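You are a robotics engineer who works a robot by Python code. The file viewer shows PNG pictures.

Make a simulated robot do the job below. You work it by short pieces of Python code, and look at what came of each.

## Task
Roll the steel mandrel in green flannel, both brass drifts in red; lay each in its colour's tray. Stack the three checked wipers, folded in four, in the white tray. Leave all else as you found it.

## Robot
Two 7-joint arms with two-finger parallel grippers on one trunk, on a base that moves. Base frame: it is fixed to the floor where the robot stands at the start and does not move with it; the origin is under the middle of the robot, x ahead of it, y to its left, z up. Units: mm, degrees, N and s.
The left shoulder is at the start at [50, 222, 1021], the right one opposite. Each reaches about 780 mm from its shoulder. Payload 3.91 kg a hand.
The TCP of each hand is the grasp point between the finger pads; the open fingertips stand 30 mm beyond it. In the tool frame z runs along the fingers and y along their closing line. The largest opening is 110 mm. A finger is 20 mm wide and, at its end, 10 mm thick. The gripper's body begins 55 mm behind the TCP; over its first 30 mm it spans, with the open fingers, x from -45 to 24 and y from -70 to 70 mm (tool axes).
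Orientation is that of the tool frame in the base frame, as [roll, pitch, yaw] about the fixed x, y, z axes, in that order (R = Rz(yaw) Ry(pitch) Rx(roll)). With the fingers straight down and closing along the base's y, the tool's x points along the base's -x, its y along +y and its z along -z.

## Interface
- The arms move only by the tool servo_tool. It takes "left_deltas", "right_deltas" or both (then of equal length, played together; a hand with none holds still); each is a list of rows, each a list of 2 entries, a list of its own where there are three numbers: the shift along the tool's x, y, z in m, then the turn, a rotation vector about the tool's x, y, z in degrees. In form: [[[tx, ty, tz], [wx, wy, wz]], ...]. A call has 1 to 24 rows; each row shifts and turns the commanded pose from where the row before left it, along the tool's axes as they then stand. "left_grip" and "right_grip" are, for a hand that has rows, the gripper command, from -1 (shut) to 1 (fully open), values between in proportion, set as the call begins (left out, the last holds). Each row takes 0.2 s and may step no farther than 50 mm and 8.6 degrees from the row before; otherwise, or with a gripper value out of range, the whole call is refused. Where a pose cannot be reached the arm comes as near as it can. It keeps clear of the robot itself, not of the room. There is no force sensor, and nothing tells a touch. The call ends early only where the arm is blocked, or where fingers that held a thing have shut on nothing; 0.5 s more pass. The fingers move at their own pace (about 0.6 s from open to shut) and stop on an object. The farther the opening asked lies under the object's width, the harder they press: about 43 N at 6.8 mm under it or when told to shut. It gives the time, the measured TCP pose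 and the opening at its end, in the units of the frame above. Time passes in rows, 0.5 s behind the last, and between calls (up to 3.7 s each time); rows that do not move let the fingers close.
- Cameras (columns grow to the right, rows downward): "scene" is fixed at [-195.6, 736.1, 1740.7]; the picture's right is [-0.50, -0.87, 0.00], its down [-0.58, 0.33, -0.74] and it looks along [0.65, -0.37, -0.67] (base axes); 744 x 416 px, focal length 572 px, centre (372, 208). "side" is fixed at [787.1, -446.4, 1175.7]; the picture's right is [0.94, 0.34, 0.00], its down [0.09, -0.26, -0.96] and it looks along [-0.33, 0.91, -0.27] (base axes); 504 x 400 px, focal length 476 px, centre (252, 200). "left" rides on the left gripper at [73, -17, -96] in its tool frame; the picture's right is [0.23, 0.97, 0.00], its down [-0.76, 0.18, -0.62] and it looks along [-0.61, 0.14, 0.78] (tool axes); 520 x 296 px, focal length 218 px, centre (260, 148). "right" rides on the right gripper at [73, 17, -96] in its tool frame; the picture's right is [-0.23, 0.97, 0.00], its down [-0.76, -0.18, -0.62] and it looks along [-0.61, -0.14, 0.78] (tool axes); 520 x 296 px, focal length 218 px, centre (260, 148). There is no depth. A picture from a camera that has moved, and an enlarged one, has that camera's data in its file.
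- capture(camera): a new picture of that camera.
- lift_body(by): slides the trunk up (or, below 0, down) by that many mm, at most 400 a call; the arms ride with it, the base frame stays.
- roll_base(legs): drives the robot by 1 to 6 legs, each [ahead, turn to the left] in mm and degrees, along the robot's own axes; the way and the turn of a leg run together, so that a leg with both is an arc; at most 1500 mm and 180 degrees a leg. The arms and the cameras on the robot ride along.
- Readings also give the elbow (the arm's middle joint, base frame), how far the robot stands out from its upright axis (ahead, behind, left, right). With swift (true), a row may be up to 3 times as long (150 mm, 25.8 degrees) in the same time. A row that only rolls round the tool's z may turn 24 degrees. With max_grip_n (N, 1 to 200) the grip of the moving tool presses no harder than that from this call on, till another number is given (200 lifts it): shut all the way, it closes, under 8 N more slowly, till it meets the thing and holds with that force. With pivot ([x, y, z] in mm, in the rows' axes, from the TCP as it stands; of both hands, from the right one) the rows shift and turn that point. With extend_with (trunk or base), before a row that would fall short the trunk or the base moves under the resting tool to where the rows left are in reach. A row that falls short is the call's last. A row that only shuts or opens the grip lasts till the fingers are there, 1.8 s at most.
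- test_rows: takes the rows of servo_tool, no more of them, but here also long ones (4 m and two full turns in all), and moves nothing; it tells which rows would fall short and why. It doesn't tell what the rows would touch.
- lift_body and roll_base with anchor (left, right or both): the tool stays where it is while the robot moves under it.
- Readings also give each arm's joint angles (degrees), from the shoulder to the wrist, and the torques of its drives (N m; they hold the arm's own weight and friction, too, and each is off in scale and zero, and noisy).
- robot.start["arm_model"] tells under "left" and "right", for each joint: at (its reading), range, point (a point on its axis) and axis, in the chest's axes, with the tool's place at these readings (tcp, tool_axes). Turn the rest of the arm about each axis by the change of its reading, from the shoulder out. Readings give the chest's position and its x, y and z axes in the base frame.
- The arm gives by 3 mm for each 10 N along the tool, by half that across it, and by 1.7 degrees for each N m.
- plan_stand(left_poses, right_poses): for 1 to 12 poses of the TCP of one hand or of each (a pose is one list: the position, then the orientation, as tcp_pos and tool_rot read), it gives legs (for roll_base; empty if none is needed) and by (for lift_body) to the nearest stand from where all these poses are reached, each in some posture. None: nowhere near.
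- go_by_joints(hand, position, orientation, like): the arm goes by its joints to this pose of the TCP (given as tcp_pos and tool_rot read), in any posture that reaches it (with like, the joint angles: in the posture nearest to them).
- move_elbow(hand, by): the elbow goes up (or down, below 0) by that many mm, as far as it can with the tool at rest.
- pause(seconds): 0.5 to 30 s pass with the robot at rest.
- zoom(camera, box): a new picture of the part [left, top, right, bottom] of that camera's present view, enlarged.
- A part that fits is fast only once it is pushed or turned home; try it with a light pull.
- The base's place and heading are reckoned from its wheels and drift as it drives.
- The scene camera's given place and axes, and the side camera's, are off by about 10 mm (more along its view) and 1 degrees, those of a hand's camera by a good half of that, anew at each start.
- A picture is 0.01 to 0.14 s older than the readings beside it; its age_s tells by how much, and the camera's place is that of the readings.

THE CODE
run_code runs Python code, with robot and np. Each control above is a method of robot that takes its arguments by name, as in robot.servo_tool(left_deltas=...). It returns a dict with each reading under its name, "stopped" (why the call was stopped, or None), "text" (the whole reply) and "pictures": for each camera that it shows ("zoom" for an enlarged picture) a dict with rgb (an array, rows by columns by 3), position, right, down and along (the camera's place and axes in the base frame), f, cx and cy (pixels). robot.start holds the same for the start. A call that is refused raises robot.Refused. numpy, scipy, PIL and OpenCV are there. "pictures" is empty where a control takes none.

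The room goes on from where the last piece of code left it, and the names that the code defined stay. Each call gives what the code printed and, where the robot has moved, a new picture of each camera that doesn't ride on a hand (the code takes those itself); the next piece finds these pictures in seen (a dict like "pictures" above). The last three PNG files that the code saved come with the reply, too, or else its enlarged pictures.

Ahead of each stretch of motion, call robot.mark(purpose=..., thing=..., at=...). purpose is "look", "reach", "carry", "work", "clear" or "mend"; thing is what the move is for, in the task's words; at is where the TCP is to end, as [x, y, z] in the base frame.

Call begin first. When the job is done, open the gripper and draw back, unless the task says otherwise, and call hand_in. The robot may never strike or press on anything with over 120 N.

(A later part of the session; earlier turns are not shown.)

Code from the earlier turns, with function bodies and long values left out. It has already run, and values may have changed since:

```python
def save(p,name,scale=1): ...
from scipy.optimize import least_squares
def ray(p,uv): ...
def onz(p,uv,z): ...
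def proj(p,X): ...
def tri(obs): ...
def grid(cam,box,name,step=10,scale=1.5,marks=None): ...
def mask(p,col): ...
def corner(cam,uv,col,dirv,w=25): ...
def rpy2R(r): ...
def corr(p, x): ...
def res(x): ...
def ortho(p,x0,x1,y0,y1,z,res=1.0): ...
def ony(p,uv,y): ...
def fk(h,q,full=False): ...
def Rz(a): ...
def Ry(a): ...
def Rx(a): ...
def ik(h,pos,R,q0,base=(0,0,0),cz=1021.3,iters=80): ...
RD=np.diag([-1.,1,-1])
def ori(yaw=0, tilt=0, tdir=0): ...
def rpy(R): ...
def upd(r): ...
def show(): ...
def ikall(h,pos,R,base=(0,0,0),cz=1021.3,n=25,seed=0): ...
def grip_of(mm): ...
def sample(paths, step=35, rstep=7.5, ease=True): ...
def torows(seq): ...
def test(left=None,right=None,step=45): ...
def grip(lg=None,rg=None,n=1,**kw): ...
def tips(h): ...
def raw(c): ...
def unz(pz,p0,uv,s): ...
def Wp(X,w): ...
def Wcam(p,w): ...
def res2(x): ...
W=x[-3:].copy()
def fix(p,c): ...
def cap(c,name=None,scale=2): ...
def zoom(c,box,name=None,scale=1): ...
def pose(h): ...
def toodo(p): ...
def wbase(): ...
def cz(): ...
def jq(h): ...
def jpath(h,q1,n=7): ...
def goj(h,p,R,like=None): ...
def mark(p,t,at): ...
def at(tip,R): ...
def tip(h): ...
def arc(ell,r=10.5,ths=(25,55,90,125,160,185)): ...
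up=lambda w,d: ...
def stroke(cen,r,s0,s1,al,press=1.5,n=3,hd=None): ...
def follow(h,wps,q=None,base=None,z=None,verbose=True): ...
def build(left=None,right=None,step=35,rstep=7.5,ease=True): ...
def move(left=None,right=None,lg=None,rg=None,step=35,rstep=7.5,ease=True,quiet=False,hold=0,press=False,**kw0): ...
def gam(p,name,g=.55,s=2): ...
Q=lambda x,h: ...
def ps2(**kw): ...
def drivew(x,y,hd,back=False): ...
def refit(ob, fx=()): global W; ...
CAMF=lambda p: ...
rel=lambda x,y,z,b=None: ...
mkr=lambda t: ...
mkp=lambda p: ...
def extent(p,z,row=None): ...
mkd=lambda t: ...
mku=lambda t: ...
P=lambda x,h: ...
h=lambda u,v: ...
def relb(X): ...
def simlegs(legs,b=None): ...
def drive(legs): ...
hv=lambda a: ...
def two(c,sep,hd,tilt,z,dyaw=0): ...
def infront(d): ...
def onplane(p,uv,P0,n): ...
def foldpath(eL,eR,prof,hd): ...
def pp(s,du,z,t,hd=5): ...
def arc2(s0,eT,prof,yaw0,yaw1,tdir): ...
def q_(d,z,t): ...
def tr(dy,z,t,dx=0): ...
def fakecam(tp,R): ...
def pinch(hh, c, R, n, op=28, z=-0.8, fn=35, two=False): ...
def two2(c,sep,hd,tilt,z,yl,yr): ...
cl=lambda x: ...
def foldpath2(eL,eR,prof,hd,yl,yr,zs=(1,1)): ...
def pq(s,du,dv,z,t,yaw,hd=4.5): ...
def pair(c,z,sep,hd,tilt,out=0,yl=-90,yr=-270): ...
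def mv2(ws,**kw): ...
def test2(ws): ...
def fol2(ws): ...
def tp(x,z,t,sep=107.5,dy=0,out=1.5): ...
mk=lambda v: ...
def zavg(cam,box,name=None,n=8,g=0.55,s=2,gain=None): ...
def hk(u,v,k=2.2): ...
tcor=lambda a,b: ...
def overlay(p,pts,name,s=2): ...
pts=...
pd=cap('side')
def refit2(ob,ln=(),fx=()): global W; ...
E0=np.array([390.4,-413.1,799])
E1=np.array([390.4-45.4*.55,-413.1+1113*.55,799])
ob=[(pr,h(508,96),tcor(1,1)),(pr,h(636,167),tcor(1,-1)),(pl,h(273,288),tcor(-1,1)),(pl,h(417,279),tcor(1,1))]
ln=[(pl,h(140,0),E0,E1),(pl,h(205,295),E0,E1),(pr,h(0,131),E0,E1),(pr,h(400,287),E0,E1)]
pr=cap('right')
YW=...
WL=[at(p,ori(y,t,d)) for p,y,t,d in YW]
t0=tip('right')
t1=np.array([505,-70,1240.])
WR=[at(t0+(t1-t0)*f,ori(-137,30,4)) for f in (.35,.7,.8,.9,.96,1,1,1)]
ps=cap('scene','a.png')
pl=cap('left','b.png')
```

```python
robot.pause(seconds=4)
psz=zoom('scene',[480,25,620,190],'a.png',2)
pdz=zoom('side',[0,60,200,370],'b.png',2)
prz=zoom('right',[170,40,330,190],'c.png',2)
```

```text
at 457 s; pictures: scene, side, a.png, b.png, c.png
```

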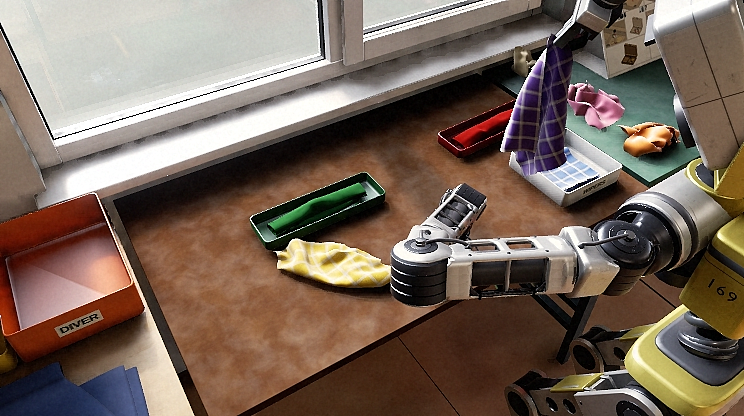

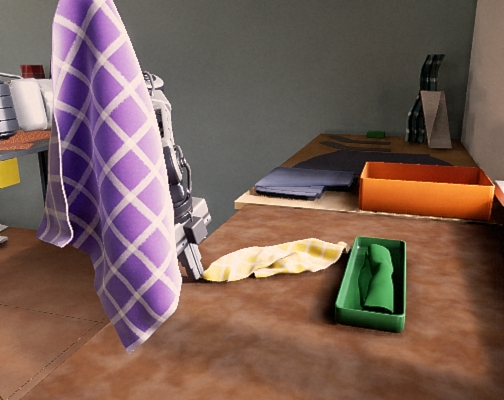

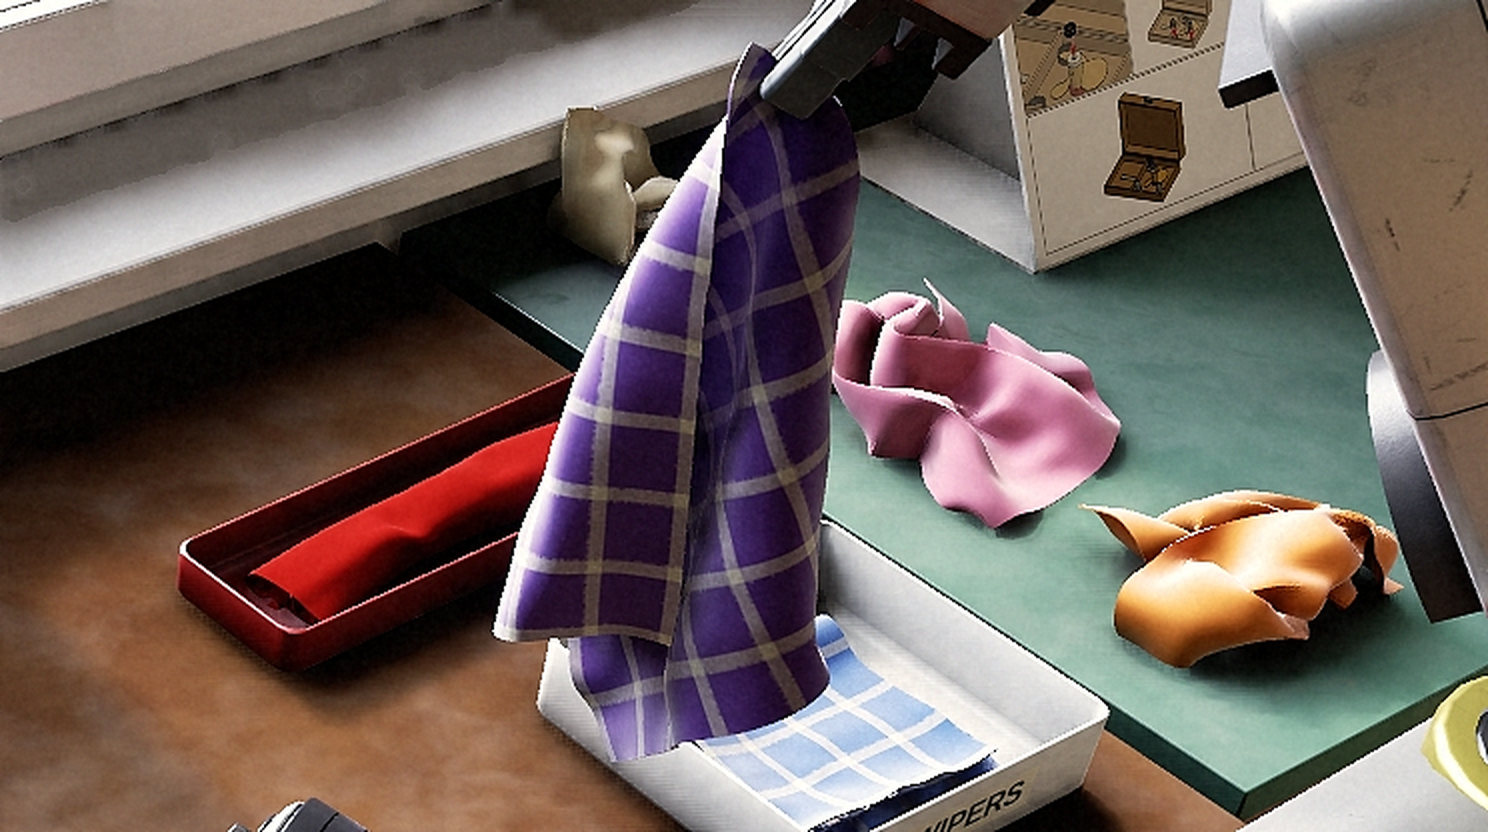

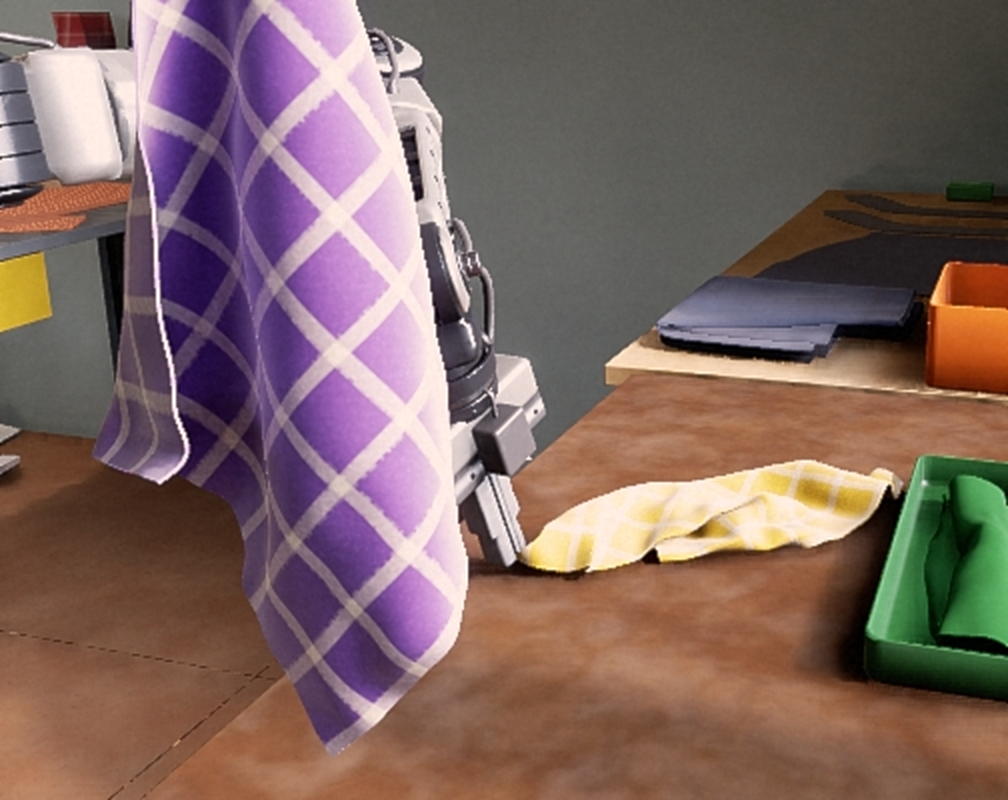

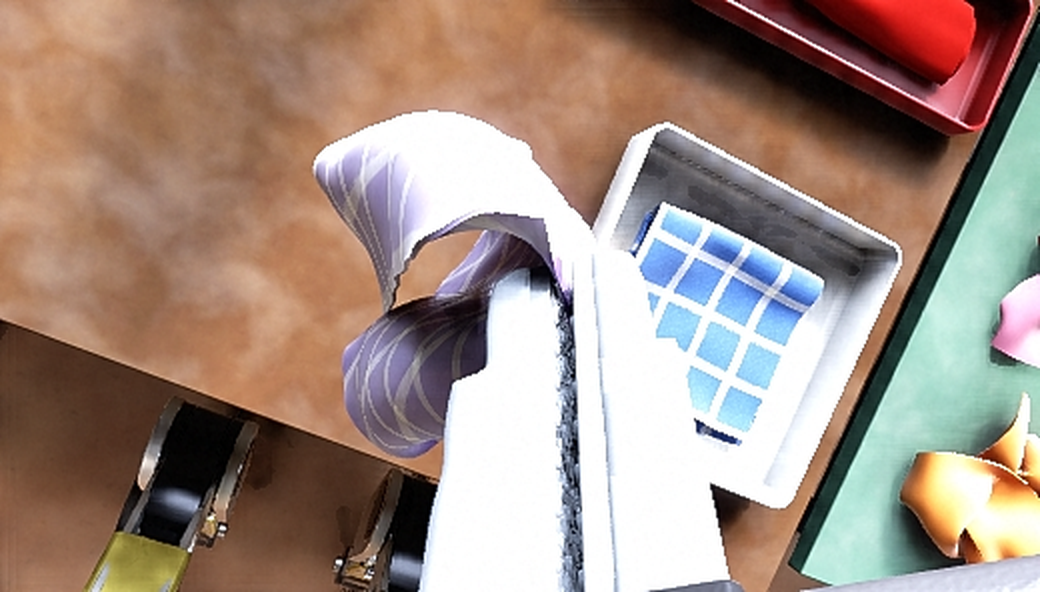

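```python
tr=tip('right');print(tr)
C3=tri([(psz,h(672,642)),(prz,h(386,312))]);print('C',C3)
print('C fold',tri([(psz,h(495,633)),(prz,h(314,168))]))
print('tail',tri([(psz,h(612,758)),(pdz,h(335,752))]))
print('A fold',tri([(psz,h(828,690)),(pdz,h(95,455))]))
for nm,p,uv in (('A',pdz,(162,483)),('Aedge',pdz,(186,450)),('Aedge2',pdz,(172,380)),('Aedge3',pdz,(157,240)),('Afold',pdz,(95,455))):
    print(nm,[onz(p,h(*uv),z).round(0).tolist() for z in (970,980,990,1000,1010)])
for uv in ((672,642),(592,634),(512,636),(495,633)): print(uv,[onz(psz,h(*uv),z).round(0).tolist() for z in (960,975,990)])
```

```text
[ 504.72  -70.41 1239.94]
C (array([481.02, -55.62, 997.8 ]), [0.2, 0.2])
C fold (array([525.34,  -1.69, 992.61]), [3.9, 3.9])
tail (array([526.04, -86.55, 889.2 ]), [0.0, 0.0])
A fold (array([ 420.67,  -84.52, 1001.76]), [0.4, 0.4])
A [[409.0, -36.0, 970.0], [427.0, -56.0, 980.0], [446.0, -77.0, 990.0], [465.0, -97.0, 1000.0], [484.0, -117.0, 1010.0]]
Aedge [[389.0, 3.0, 970.0], [409.0, -19.0, 980.0], [429.0, -41.0, 990.0], [448.0, -63.0, 1000.0], [468.0, -86.0, 1010.0]]
Aedge2 [[302.0, 97.0, 970.0], [326.0, 70.0, 980.0], [350.0, 43.0, 990.0], [374.0, 16.0, 1000.0], [398.0, -10.0, 1010.0]]
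Aedge3 [[-25.0, 462.0, 970.0], [15.0, 417.0, 980.0], [55.0, 372.0, 990.0], [96.0, 327.0, 1000.0], [136.0, 283.0, 1010.0]]
Afold [[353.0, -17.0, 970.0], [374.0, -38.0, 980.0], [396.0, -59.0, 990.0], [417.0, -81.0, 1000.0], [439.0, -102.0, 1010.0]]
(672, 642) [[515.0, -96.0, 960.0], [502.0, -80.0, 975.0], [488.0, -64.0, 990.0]]
(592, 634) [[538.0, -69.0, 960.0], [524.0, -53.0, 975.0], [510.0, -38.0, 990.0]]
(512, 636) [[555.0, -37.0, 960.0], [540.0, -22.0, 975.0], [526.0, -7.0, 990.0]]
(495, 633) [[560.0, -32.0, 960.0], [546.0, -17.0, 975.0], [531.0, -2.0, 990.0]]
at 457 s; pictures: none, as the robot has not moved
```

```python
def hor(hd,pitch,roll=0):
    # fingers toward heading hd, pitched down by pitch; camera below; closing axis level
    return Rz(hd)@Ry(-(90-pitch))@RD@Rz(roll)
print(hor(0,0).round(2))
tl=tip('left')
WL1=[at(tl+[-3,-14,10],ori(-12,20,75)),at(tl+[10,-45,55],ori(-12,20,50))]
WL2=[at([490,190,930],ori(-15,40,5)),at([545,140,990],hor(-18,25)),at([575,105,990],hor(-18,20))]
WR2=[at([560,-50,1230],ori(-183,30,10)),at([620,-25,1220],ori(-230,32,18)),at([670,0,1210],ori(-275,35,25))]
q=follow('left',WL1+WL2+[at([690,55,980],hor(-15,15))]);follow('right',WR2)
```

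```text
[[-0.  0.  1.]
 [ 0.  1.  0.]
 [-1.  0. -0.]]
   [423. 232. 849.] [  99.   65. -118.  129.   67.  -87.   51.] 0.0 [ 253.  397. 1117.]
   [432. 203. 894.] [ 105.   65. -114.  135.   69.  -87.   54.] 0.1 [ 249.  398. 1132.]
   [471. 188. 953.] [ 108.   77. -110.  143.   52.  -71.   54.] 0.0 [ 189.  417. 1122.]
   [ 519.  148. 1003.] [ 103.   82. -109.  140.   30.  -39.   66.] 0.0 [ 170.  421. 1111.]
   [ 548.  114. 1000.] [  97.   71. -107.  136.   14.  -43.   81.] 0.0 [ 224.  408. 1112.]
   [662.  62. 988.] [  90.   47. -103.  112.    4.  -45.   92.] 0.0 [ 331.  346. 1099.]
   [ 545.  -53. 1256.] [138.   9. -93.  73. -72.  93.  73.] 0.2 [ 366. -327. 1323.]
   [ 605.  -30. 1245.] [134.   4. -97.  61. -72.  85. 113.] 0.2 [ 382. -301. 1308.]
   [ 654.   -7. 1235.] [ 130.   -2. -101.   48.  -70.   78.  150.] 0.3 [ 393. -270. 1290.]
at 457 s; pictures: none, as the robot has not moved
```

```python
mark('clear','yellow checked wiper',WL1[-1][0])
grip(lg=15)
move(left=WL1,step=22,quiet=True)
mark('reach','purple checked wiper',[540,120,1000])
WL2=[at([520,215,925],ori(-15,38,10)),at([565,165,985],hor(-15,28)),at([575,125,990],hor(-15,20))]
WR2=[at([560,-50,1230],ori(-185,30,10)),at([620,-25,1220],ori(-235,32,18)),at([670,-5,1210],ori(-283,35,25))]
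move(left=WL2,right=WR2,lg=40,rstep=8,hold=2)
robot.pause(seconds=4)
pl=cap('left','a.png');psz=zoom('scene',[400,20,600,200],'b.png',1.6);pr=cap('right','c.png')
```

```text
open 14.7 2.2 None
left tip [574.95 125.14 989.59] err [ 0.    0.12 -0.26] rot err 0.4 open 39.6 q [  94.   74. -104.  137.   15.  -44.   80.] el [173.0, 406.0, 1106.0]
right tip [ 670.65   -4.66 1211.24] err [0.46 0.36 1.13] rot err 0.4 open 2.2 q [ 131.   -1. -102.   49.  -69.   77.  159.] el [329.0, -288.0, 1294.0]
at 468 s; pictures: scene, side, a.png, b.png, c.png
```

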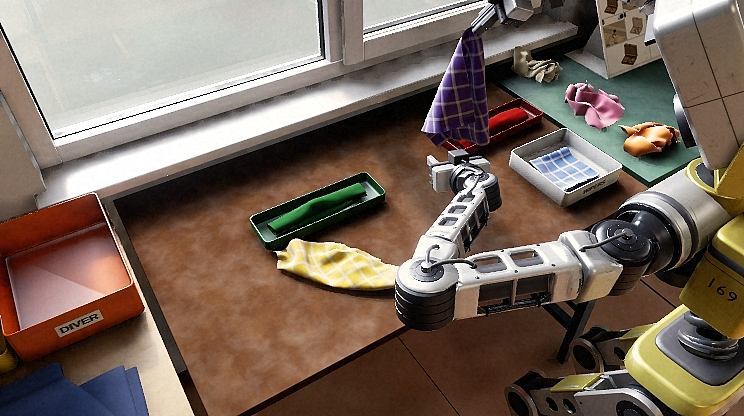

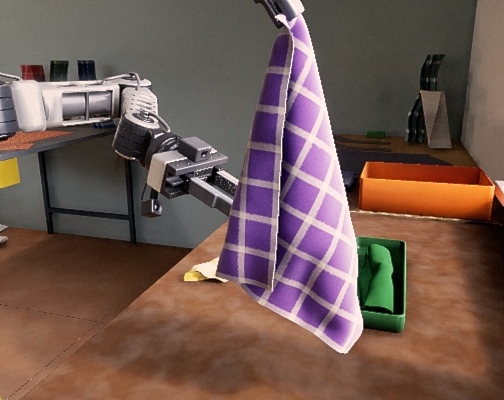

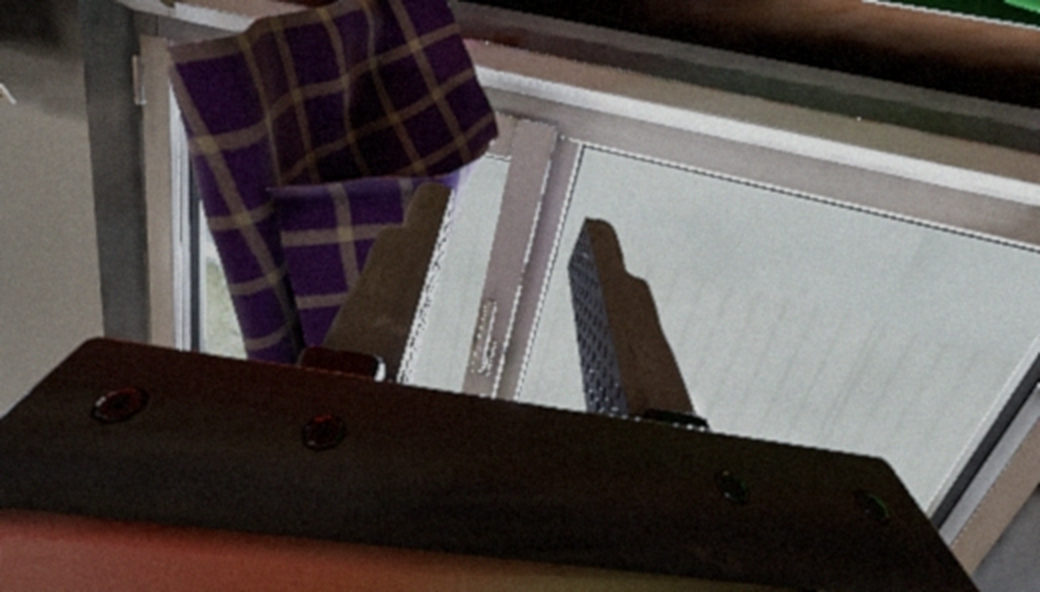

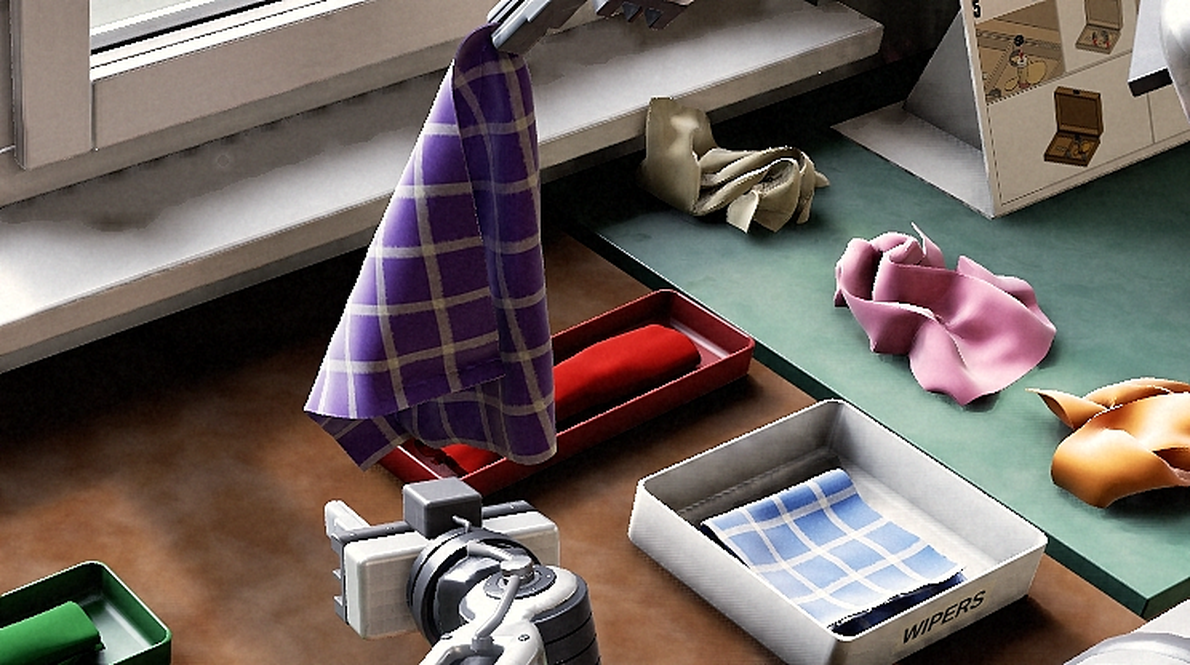

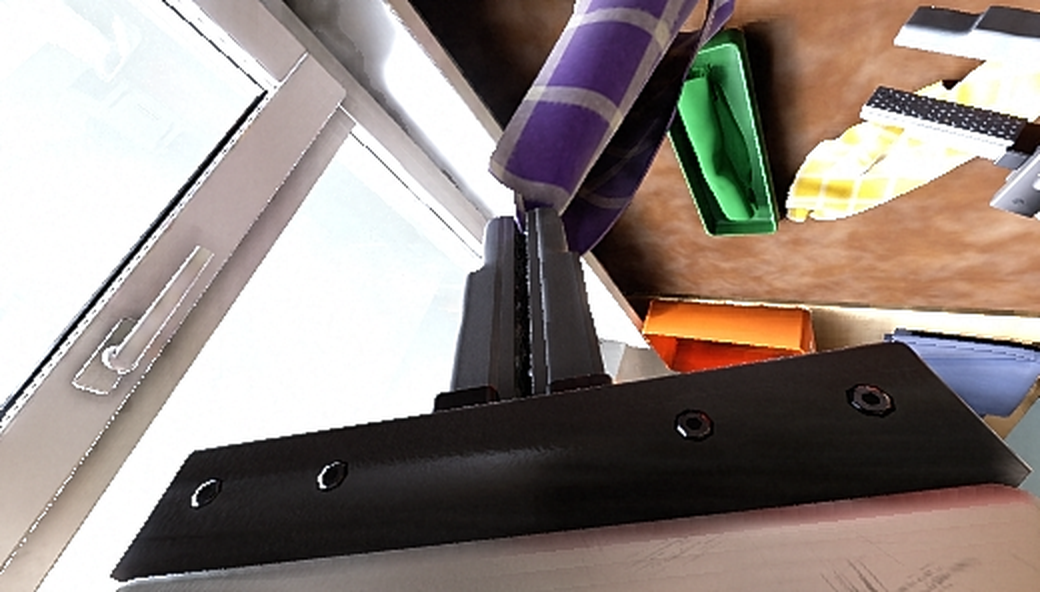

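```python
plz=zavg('left',[70,0,290,190],'a.png',n=6,s=2.2)
psz=zavg('scene',[415,90,500,160],'b.png',n=4,s=1.6)
pdz=zoom('side',[200,180,380,360],'c.png',2)
```

```text
at 468 s; pictures: a.png, b.png, c.png
```

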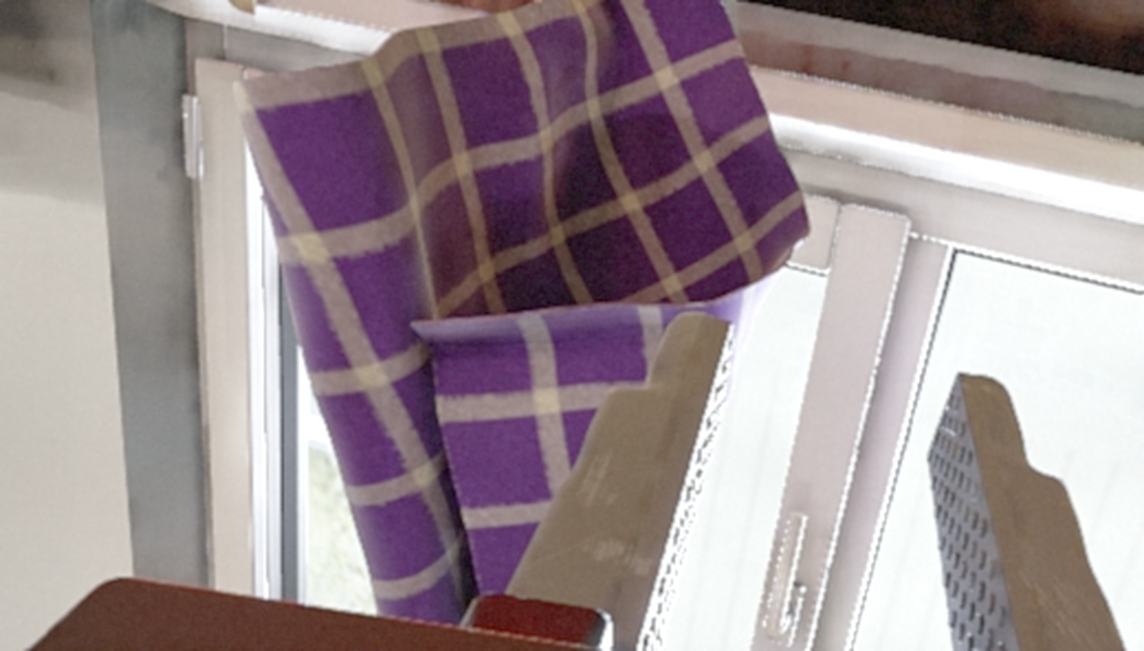

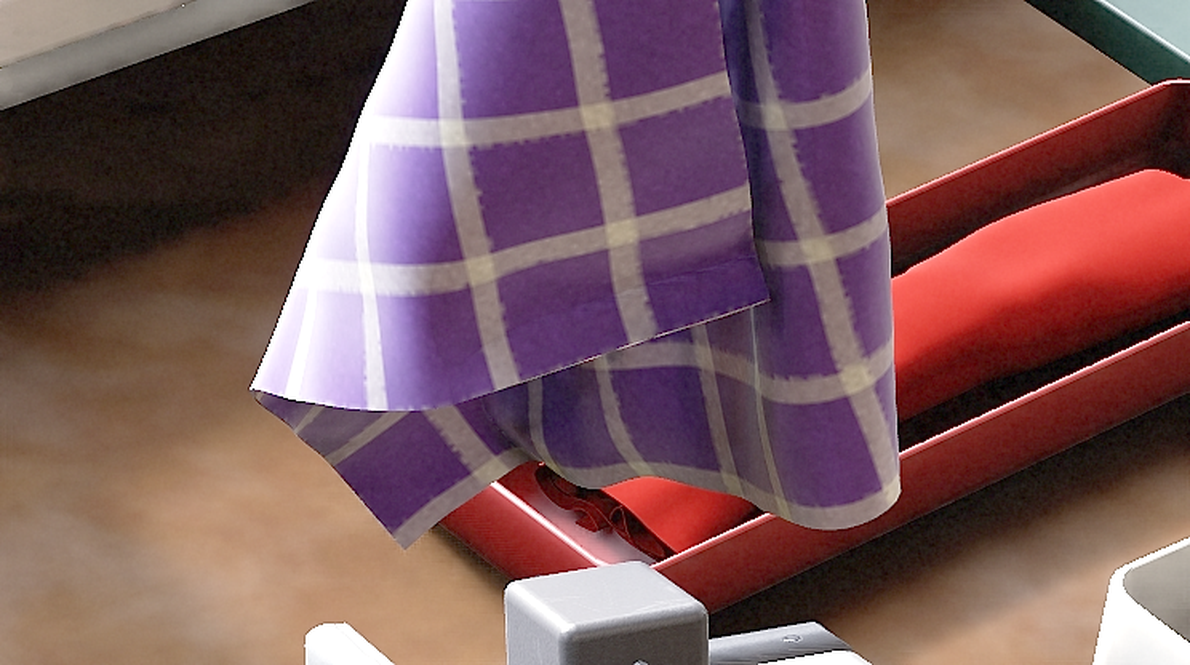

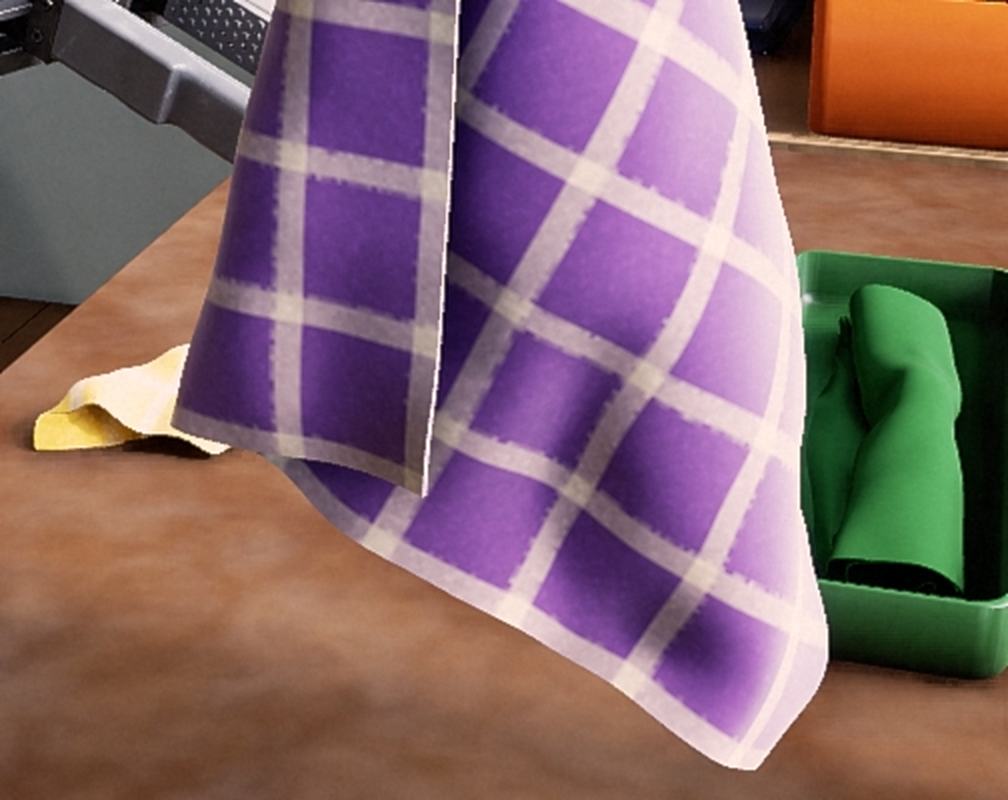

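```python
P={}
for nm,a,b in (('A',(411,323),(769,300)),('P2_1',(530,315),(641,341)),('P2_2',(650,306),(506,387)),('X11',(546,397),(623,235)),('P1_1',(440,407),(750,198)),('P1_2',(464,517),(727,84)),('Cfold_x',(310,247),(857,378)),('Cfold_e',(245,85),(888,510)),('X_c2',(372,377),(818,250))):
    P[nm],r_=tri([(plz,hk(*a)),(psz,hk(*b,1.6))]);print(nm,P[nm],r_)
print(tip('left'),tip('right'))
```

```text
A [ 625.93   -4.41 1008.72] [0.1, 0.1]
P2_1 [ 637.01   23.79 1000.12] [0.1, 0.1]
P2_2 [648.18  53.89 990.67] [0.0, 0.0]
X11 [ 646.61   25.35 1024.93] [0.3, 0.3]
P1_1 [ 634.71   -1.3  1033.27] [0.5, 0.5]
P1_2 [ 636.29    8.45 1066.47] [0.1, 0.1]
Cfold_x [607.63 -18.69 992.5 ] [0.4, 0.4]
Cfold_e [595.81 -23.98 959.44] [0.7, 0.7]
X_c2 [ 619.03  -10.53 1024.78] [0.5, 0.5]
[574.95 125.14 989.59] [ 670.65   -4.66 1211.24]
at 468 s; pictures: none, as the robot has not moved
```

```python
psz2=zavg('scene',[430,20,510,110],'a.png',n=4,s=1.6)
prz2=zavg('right',[230,0,390,140],'b.png',n=4,s=2.2)
follow('left',[at([580,60,1060],hor(5,16)),at([590,0,1120],hor(22,14)),at([665,25,1110],hor(22,14)),at([650,8,1016],hor(25,14))])
```

```text
[ 551.   57. 1068.] [101.  42. -96. 137.  22. -93.  96.] 0.0 [ 345.  328. 1145.]
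   [ 563.  -11. 1127.] [ 112.   15.  -95.  117.   38. -113.  106.] 0.0 [ 397.  207. 1209.]
   [ 638.   14. 1117.] [ 101.   19.  -91.  106.   26. -103.   93.] 0.0 [ 405.  227. 1160.]
   [ 624.   -4. 1023.] [  93.   14.  -99.  105.   18. -108.  105.] 0.0 [ 419.  201. 1114.]
at 468 s; pictures: a.png, b.png
```

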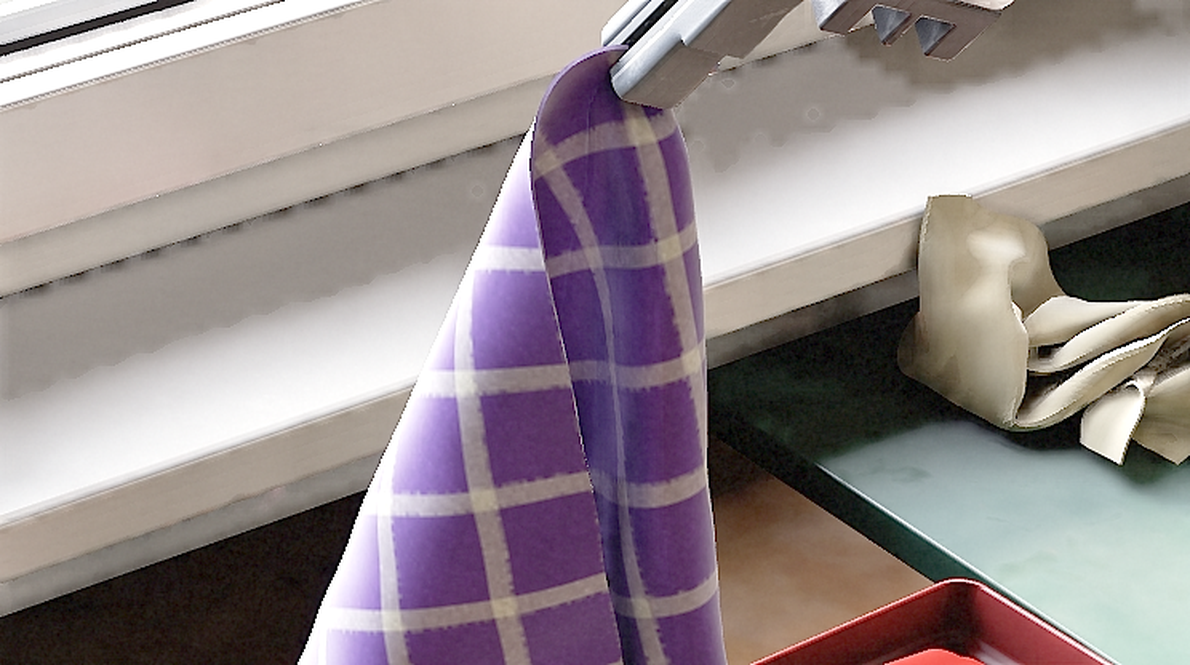

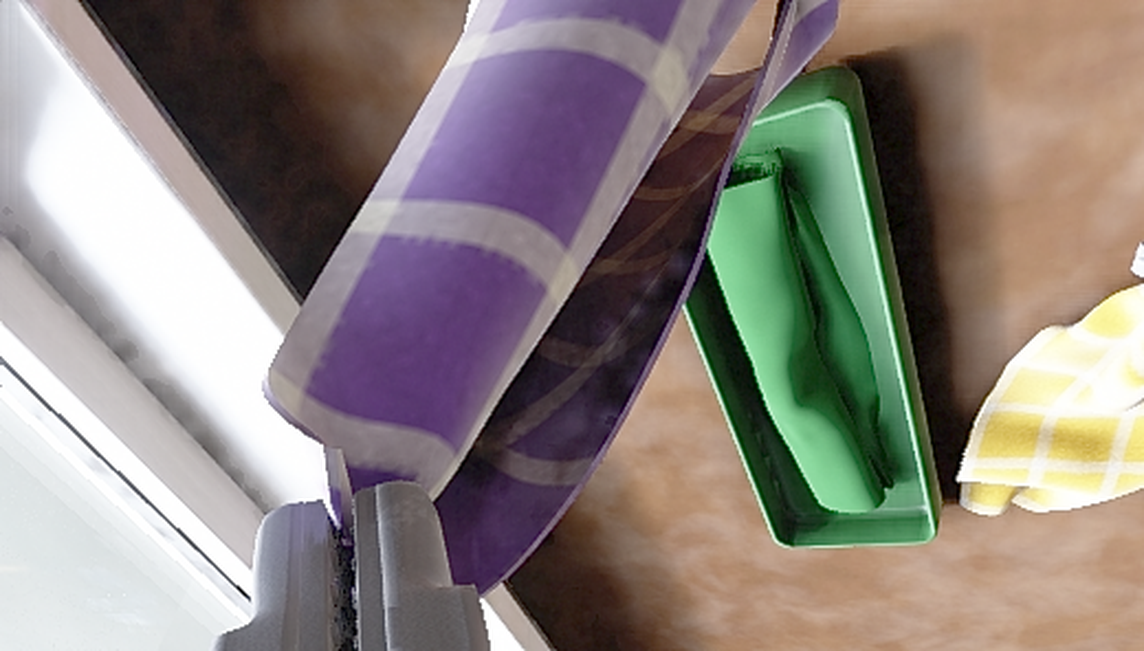

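```python
cur=np.array([(483,592),(530,552),(580,482),(640,385),(690,285),(722,185),(755,100),(772,40),(780,0)])/2.2
def oncurve(p,uv,p2,cur):
    o,d=ray(p,uv);ts=np.linspace(900,1500,2400);X=o+ts[:,None]*d;U=proj(p2,X)
    cc=np.concatenate([np.linspace(cur[i],cur[i+1],30) for i in range(len(cur)-1)])
    D=np.linalg.norm(U[:,None]-cc[None],axis=2).min(1);i=D.argmin();return X[i],round(D[i],1),U[i]*2.2
for uv in ((575,62),(535,170),(545,260),(570,378),(591,482),(606,585)): print(oncurve(psz2,hk(*uv,1.6),prz2,cur))
print(proj(prz2,np.array([P['A'],P['P1_1'],P['P1_2'],P['X_c2']]))*2.2,prz2['position'])
for a,b in (((637,125),(450,465)),((672,245),(567,275)),((692,368),(670,75))): print(tri([(psz2,hk(*a,1.6)),(prz2,hk(*b))]))
for a,b in (((548,160),(490,450)),((596,255),(610,350))): print(tri([(psz2,hk(*a,1.6)),(prz2,hk(*b))]))
```

```text
(array([ 669.79,   15.2 , 1217.24]), np.float64(49.7), array([404.37, 668.02]))
(array([ 666.36,   27.83, 1189.81]), np.float64(0.5), array([506.92, 572.22]))
(array([ 657.68,   27.71, 1166.29]), np.float64(0.9), array([591.05, 463.25]))
(array([ 647.45,   22.01, 1132.58]), np.float64(0.2), array([686.82, 291.56]))
(array([ 642.36,   13.61, 1098.89]), np.float64(0.1), array([747.94, 117.38]))
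(array([ 636.25,    7.99, 1065.66]), np.float64(22.8), array([814.77, -36.13]))
[[ 920.42 -300.17]
 [ 848.89 -191.4 ]
 [ 814.09  -30.88]
 [ 948.1  -315.5 ]] [ 582.27 -100.81 1280.77]
(array([ 661.85,   -4.41, 1195.4 ]), [1.8, 1.8])
(array([ 649.15,  -10.76, 1164.67]), [0.0, 0.0])
(array([ 640.61,  -15.99, 1129.32]), [1.1, 1.1])
(array([ 672.25,   13.93, 1180.44]), [6.6, 6.6])
(array([ 652.92,   10.04, 1161.91]), [3.8, 3.8])
at 468 s; pictures: none, as the robot has not moved
```

```python
RG=hor(22,14,0);dz=RG[:,2];lf=hv(112)
EE=lambda z: np.array([np.interp(z,[1009,1033,1066,1099,1132.6],v) for v in ([626,633.5,636.5,642.2,647.5],[-4.4,-1,8,13.8,22],[1009,1033,1066,1099,1132.6])])
g0=EE(1097)+9*lf
WL=[at([590,62,1055],hor(6,16)),at(g0-32*dz+3*lf,RG),at(g0-5*dz,RG),at(g0+21*dz,RG)]
test(left=WL)
mark('reach','purple checked wiper',WL[-1][0])
move(left=WL,lg=24,step=22,hold=2)
pl=zavg('left',[130,0,390,200],'a.png',n=2,s=2.2);psz=zoom('scene',[400,60,540,180],'b.png',1.6);prz=zoom('right',[230,0,450,140],'c.png',2)
```

```text
every row is in reach
left tip [ 656.53   28.8  1092.25] err [-0.86 -0.68  0.22] rot err 0.3 open 23.8 q [ 102.   20.  -94.  108.   25. -104.   97.] el [359.0, 219.0, 1158.0]
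at 472 s; pictures: scene, side, a.png, b.png, c.png
```

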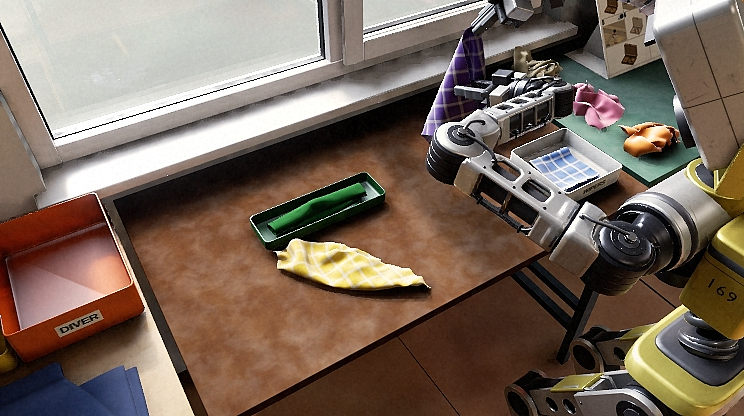

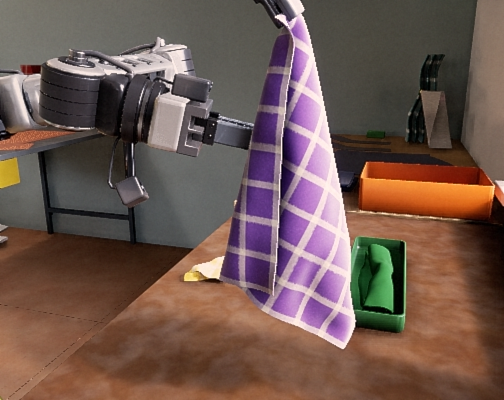

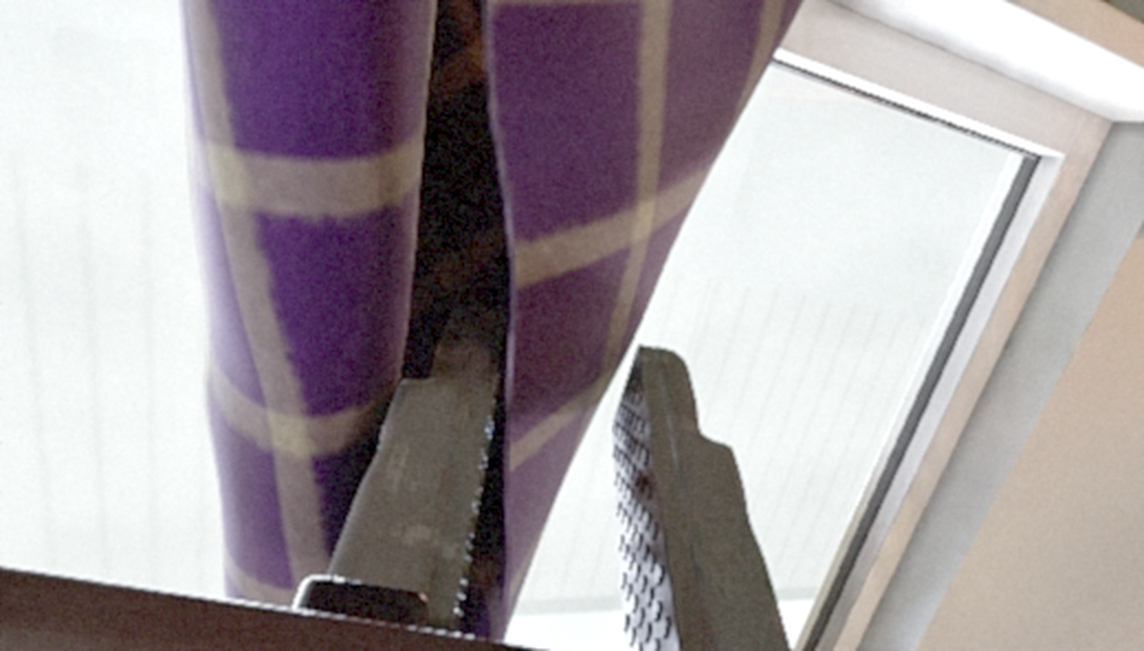

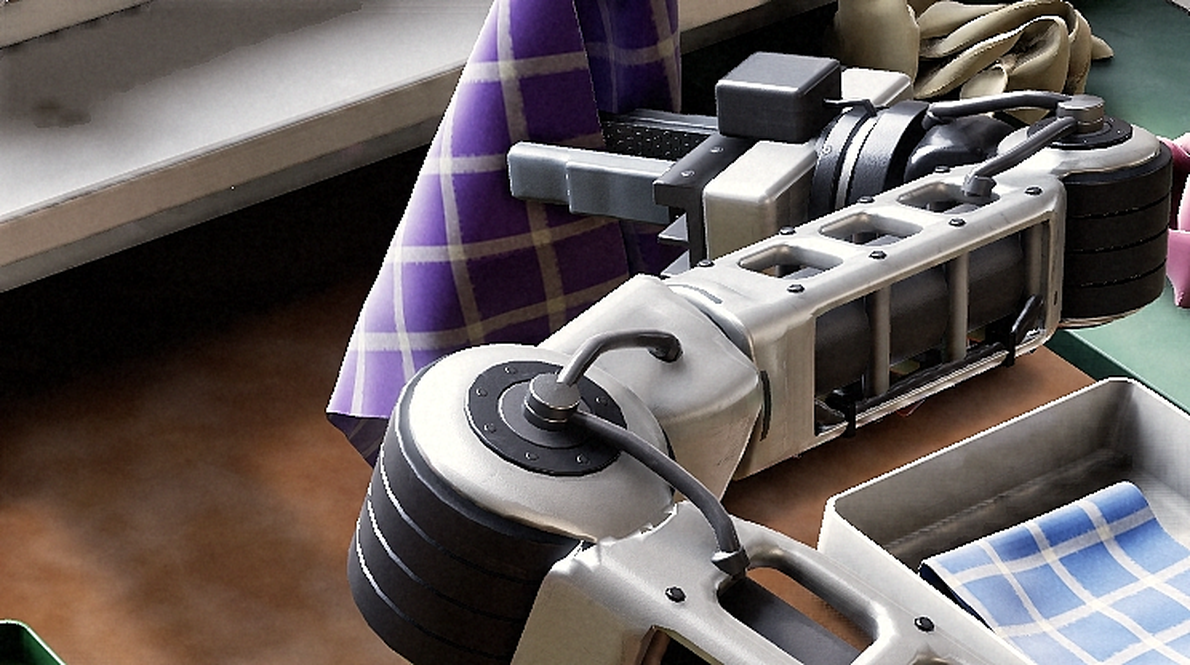

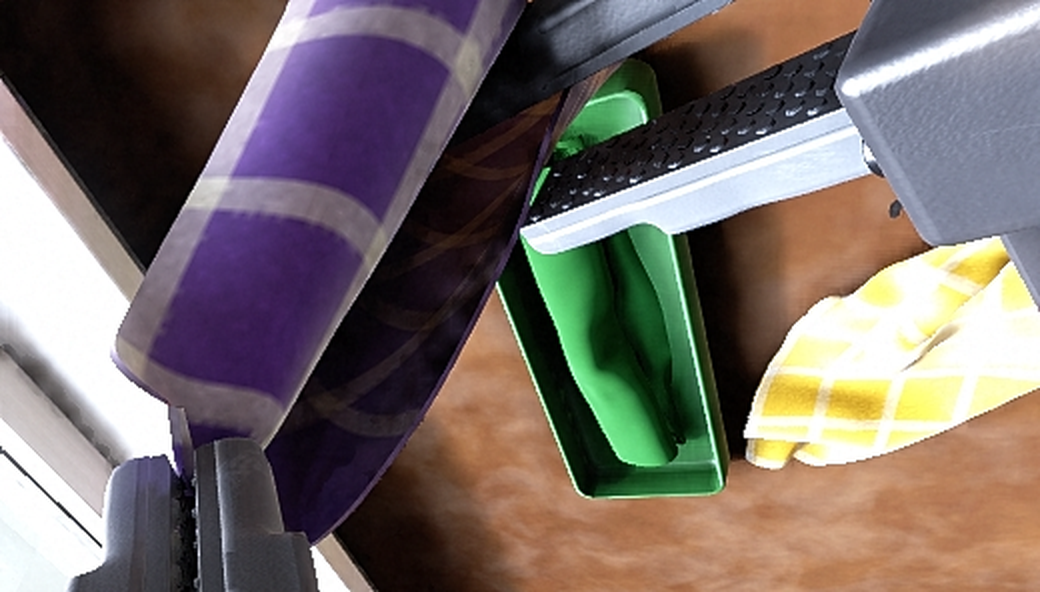

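```python
WL=[at(EE(1062)+11*lf+24*dz,RG),at(EE(1026)+14*lf+25*dz,RG)]
mark('reach','purple checked wiper',WL[-1][0])
move(left=WL,step=14,hold=3)
pl=zavg('left',[130,0,390,200],'a.png',n=2,s=2.2);psz=zoom('scene',[400,60,540,180],'b.png',1.6);pdz=zoom('side',[160,120,380,360],'c.png',2)
```

```text
left tip [ 648.41   20.03 1019.19] err [-0.15 -0.01 -0.71] rot err 0.1 open 23.8 q [  94.   18. -100.  110.   18. -105.  104.] el [367.0, 209.0, 1120.0]
at 474 s; pictures: scene, side, a.png, b.png, c.png
```

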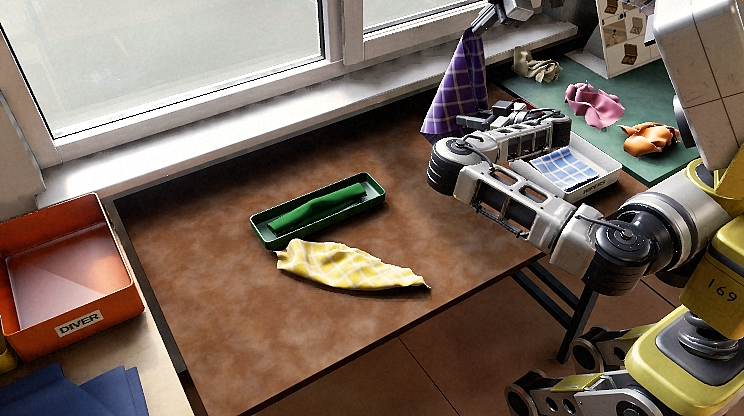

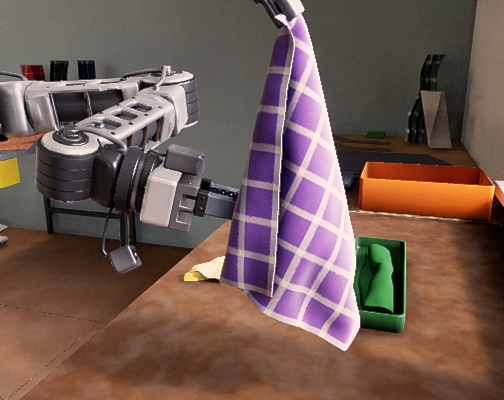

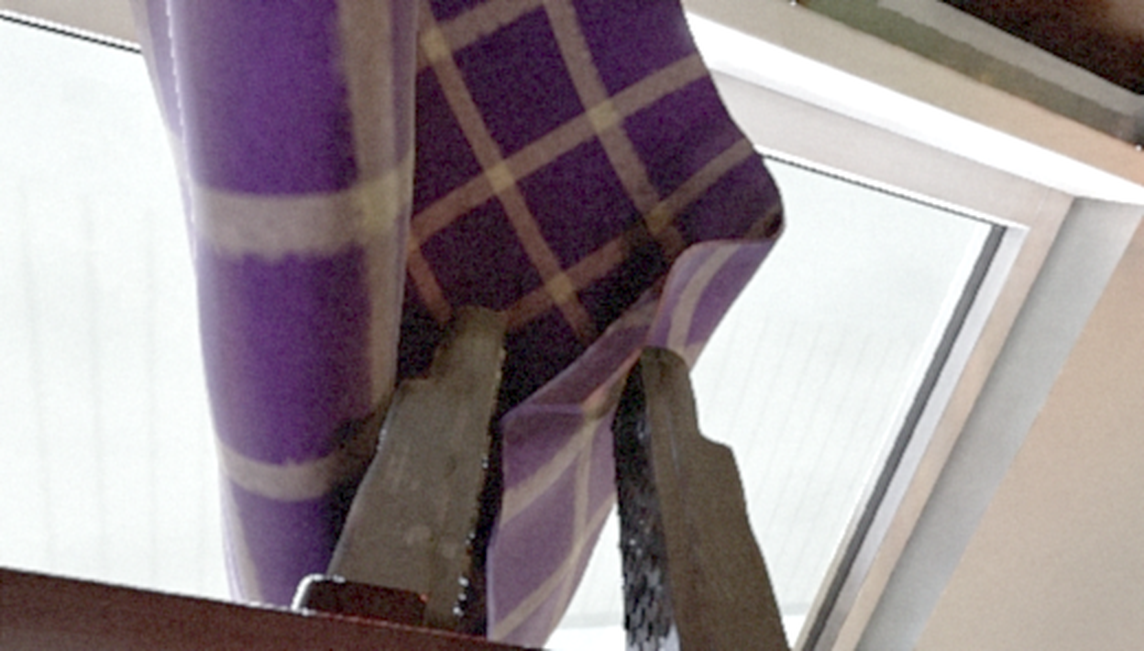

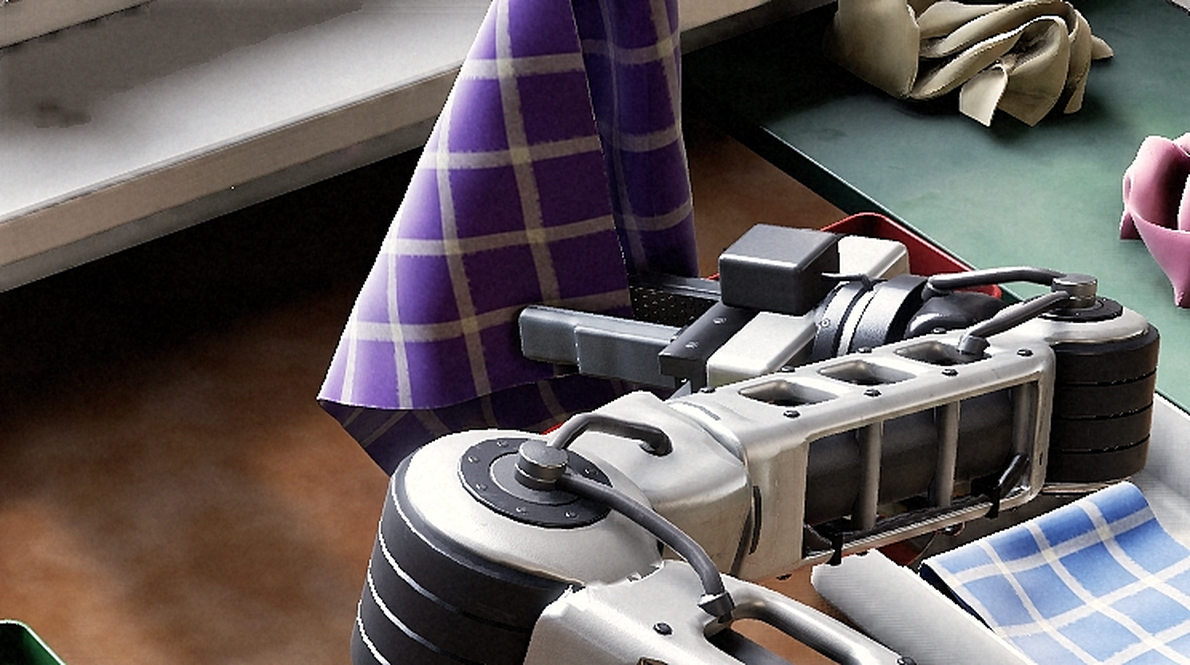

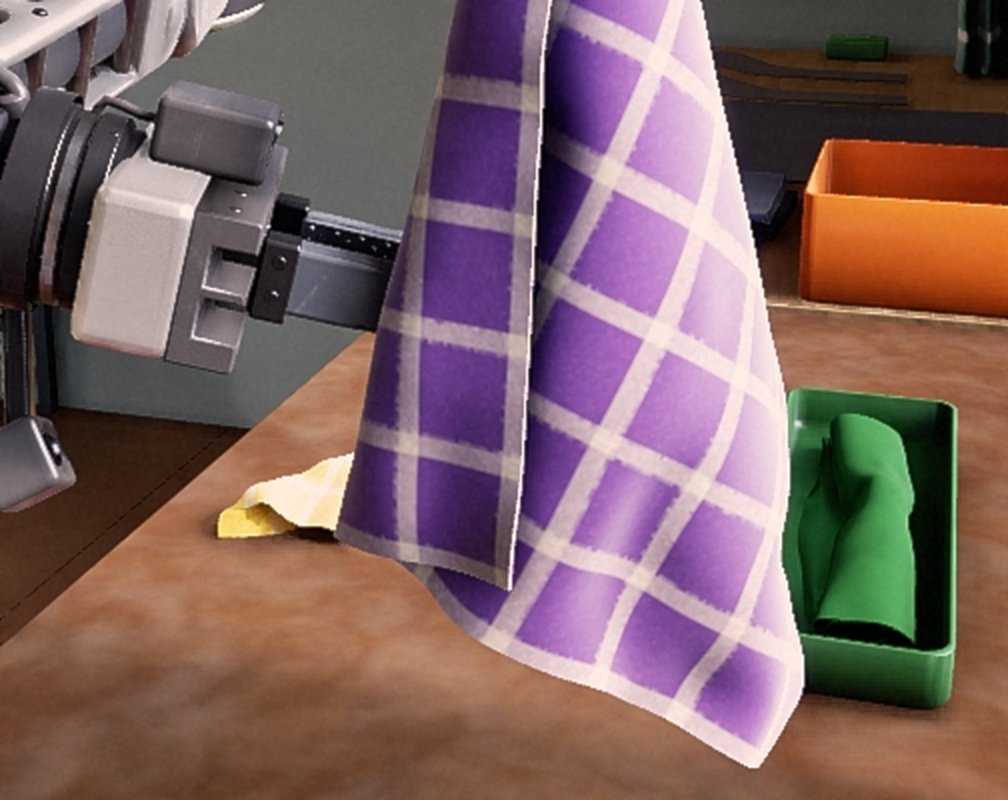

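```python
def intool(hh,p,uv,y):
    P_,R_=pose(hh);o,d=ray(p,uv);o=R_.T@(o-P_);d=R_.T@d;X=o+d*(y-o[1])/d[1];return X-[0,0,30]
pl2=zavg('left',[200,70,330,170],'a.png',n=4,s=2.2)
P_,R_=pose('left')
for nm,a,b in (('P1_1',(502,505),(628,297)),('P1_2',(490,640),(615,223)),('X11',(583,440),(558,312))):
    X,r_=tri([(pl,hk(*a)),(psz,hk(*b,1.6))]);print(nm,X,r_,R_.T@(X-P_)-[0,0,30])
for y in (-11,-9,-7): print(intool('left',pl,hk(503,415),y))
```

```text
P1_1 [ 623.12    1.02 1033.45] [0.0, 0.0] [ -6.37  -8.19 -33.12]
P1_2 [ 629.31    7.5  1066.64] [0.2, 0.2] [-40.56  -4.54 -33.29]
X11 [ 637.94   22.63 1026.56] [1.6, 1.6] [ -5.02   6.32 -10.27]
[ 11.27 -11.   -33.54]
[-40.5   -9.    43.11]
[-92.27  -7.   119.76]
at 474 s; pictures: a.png
```

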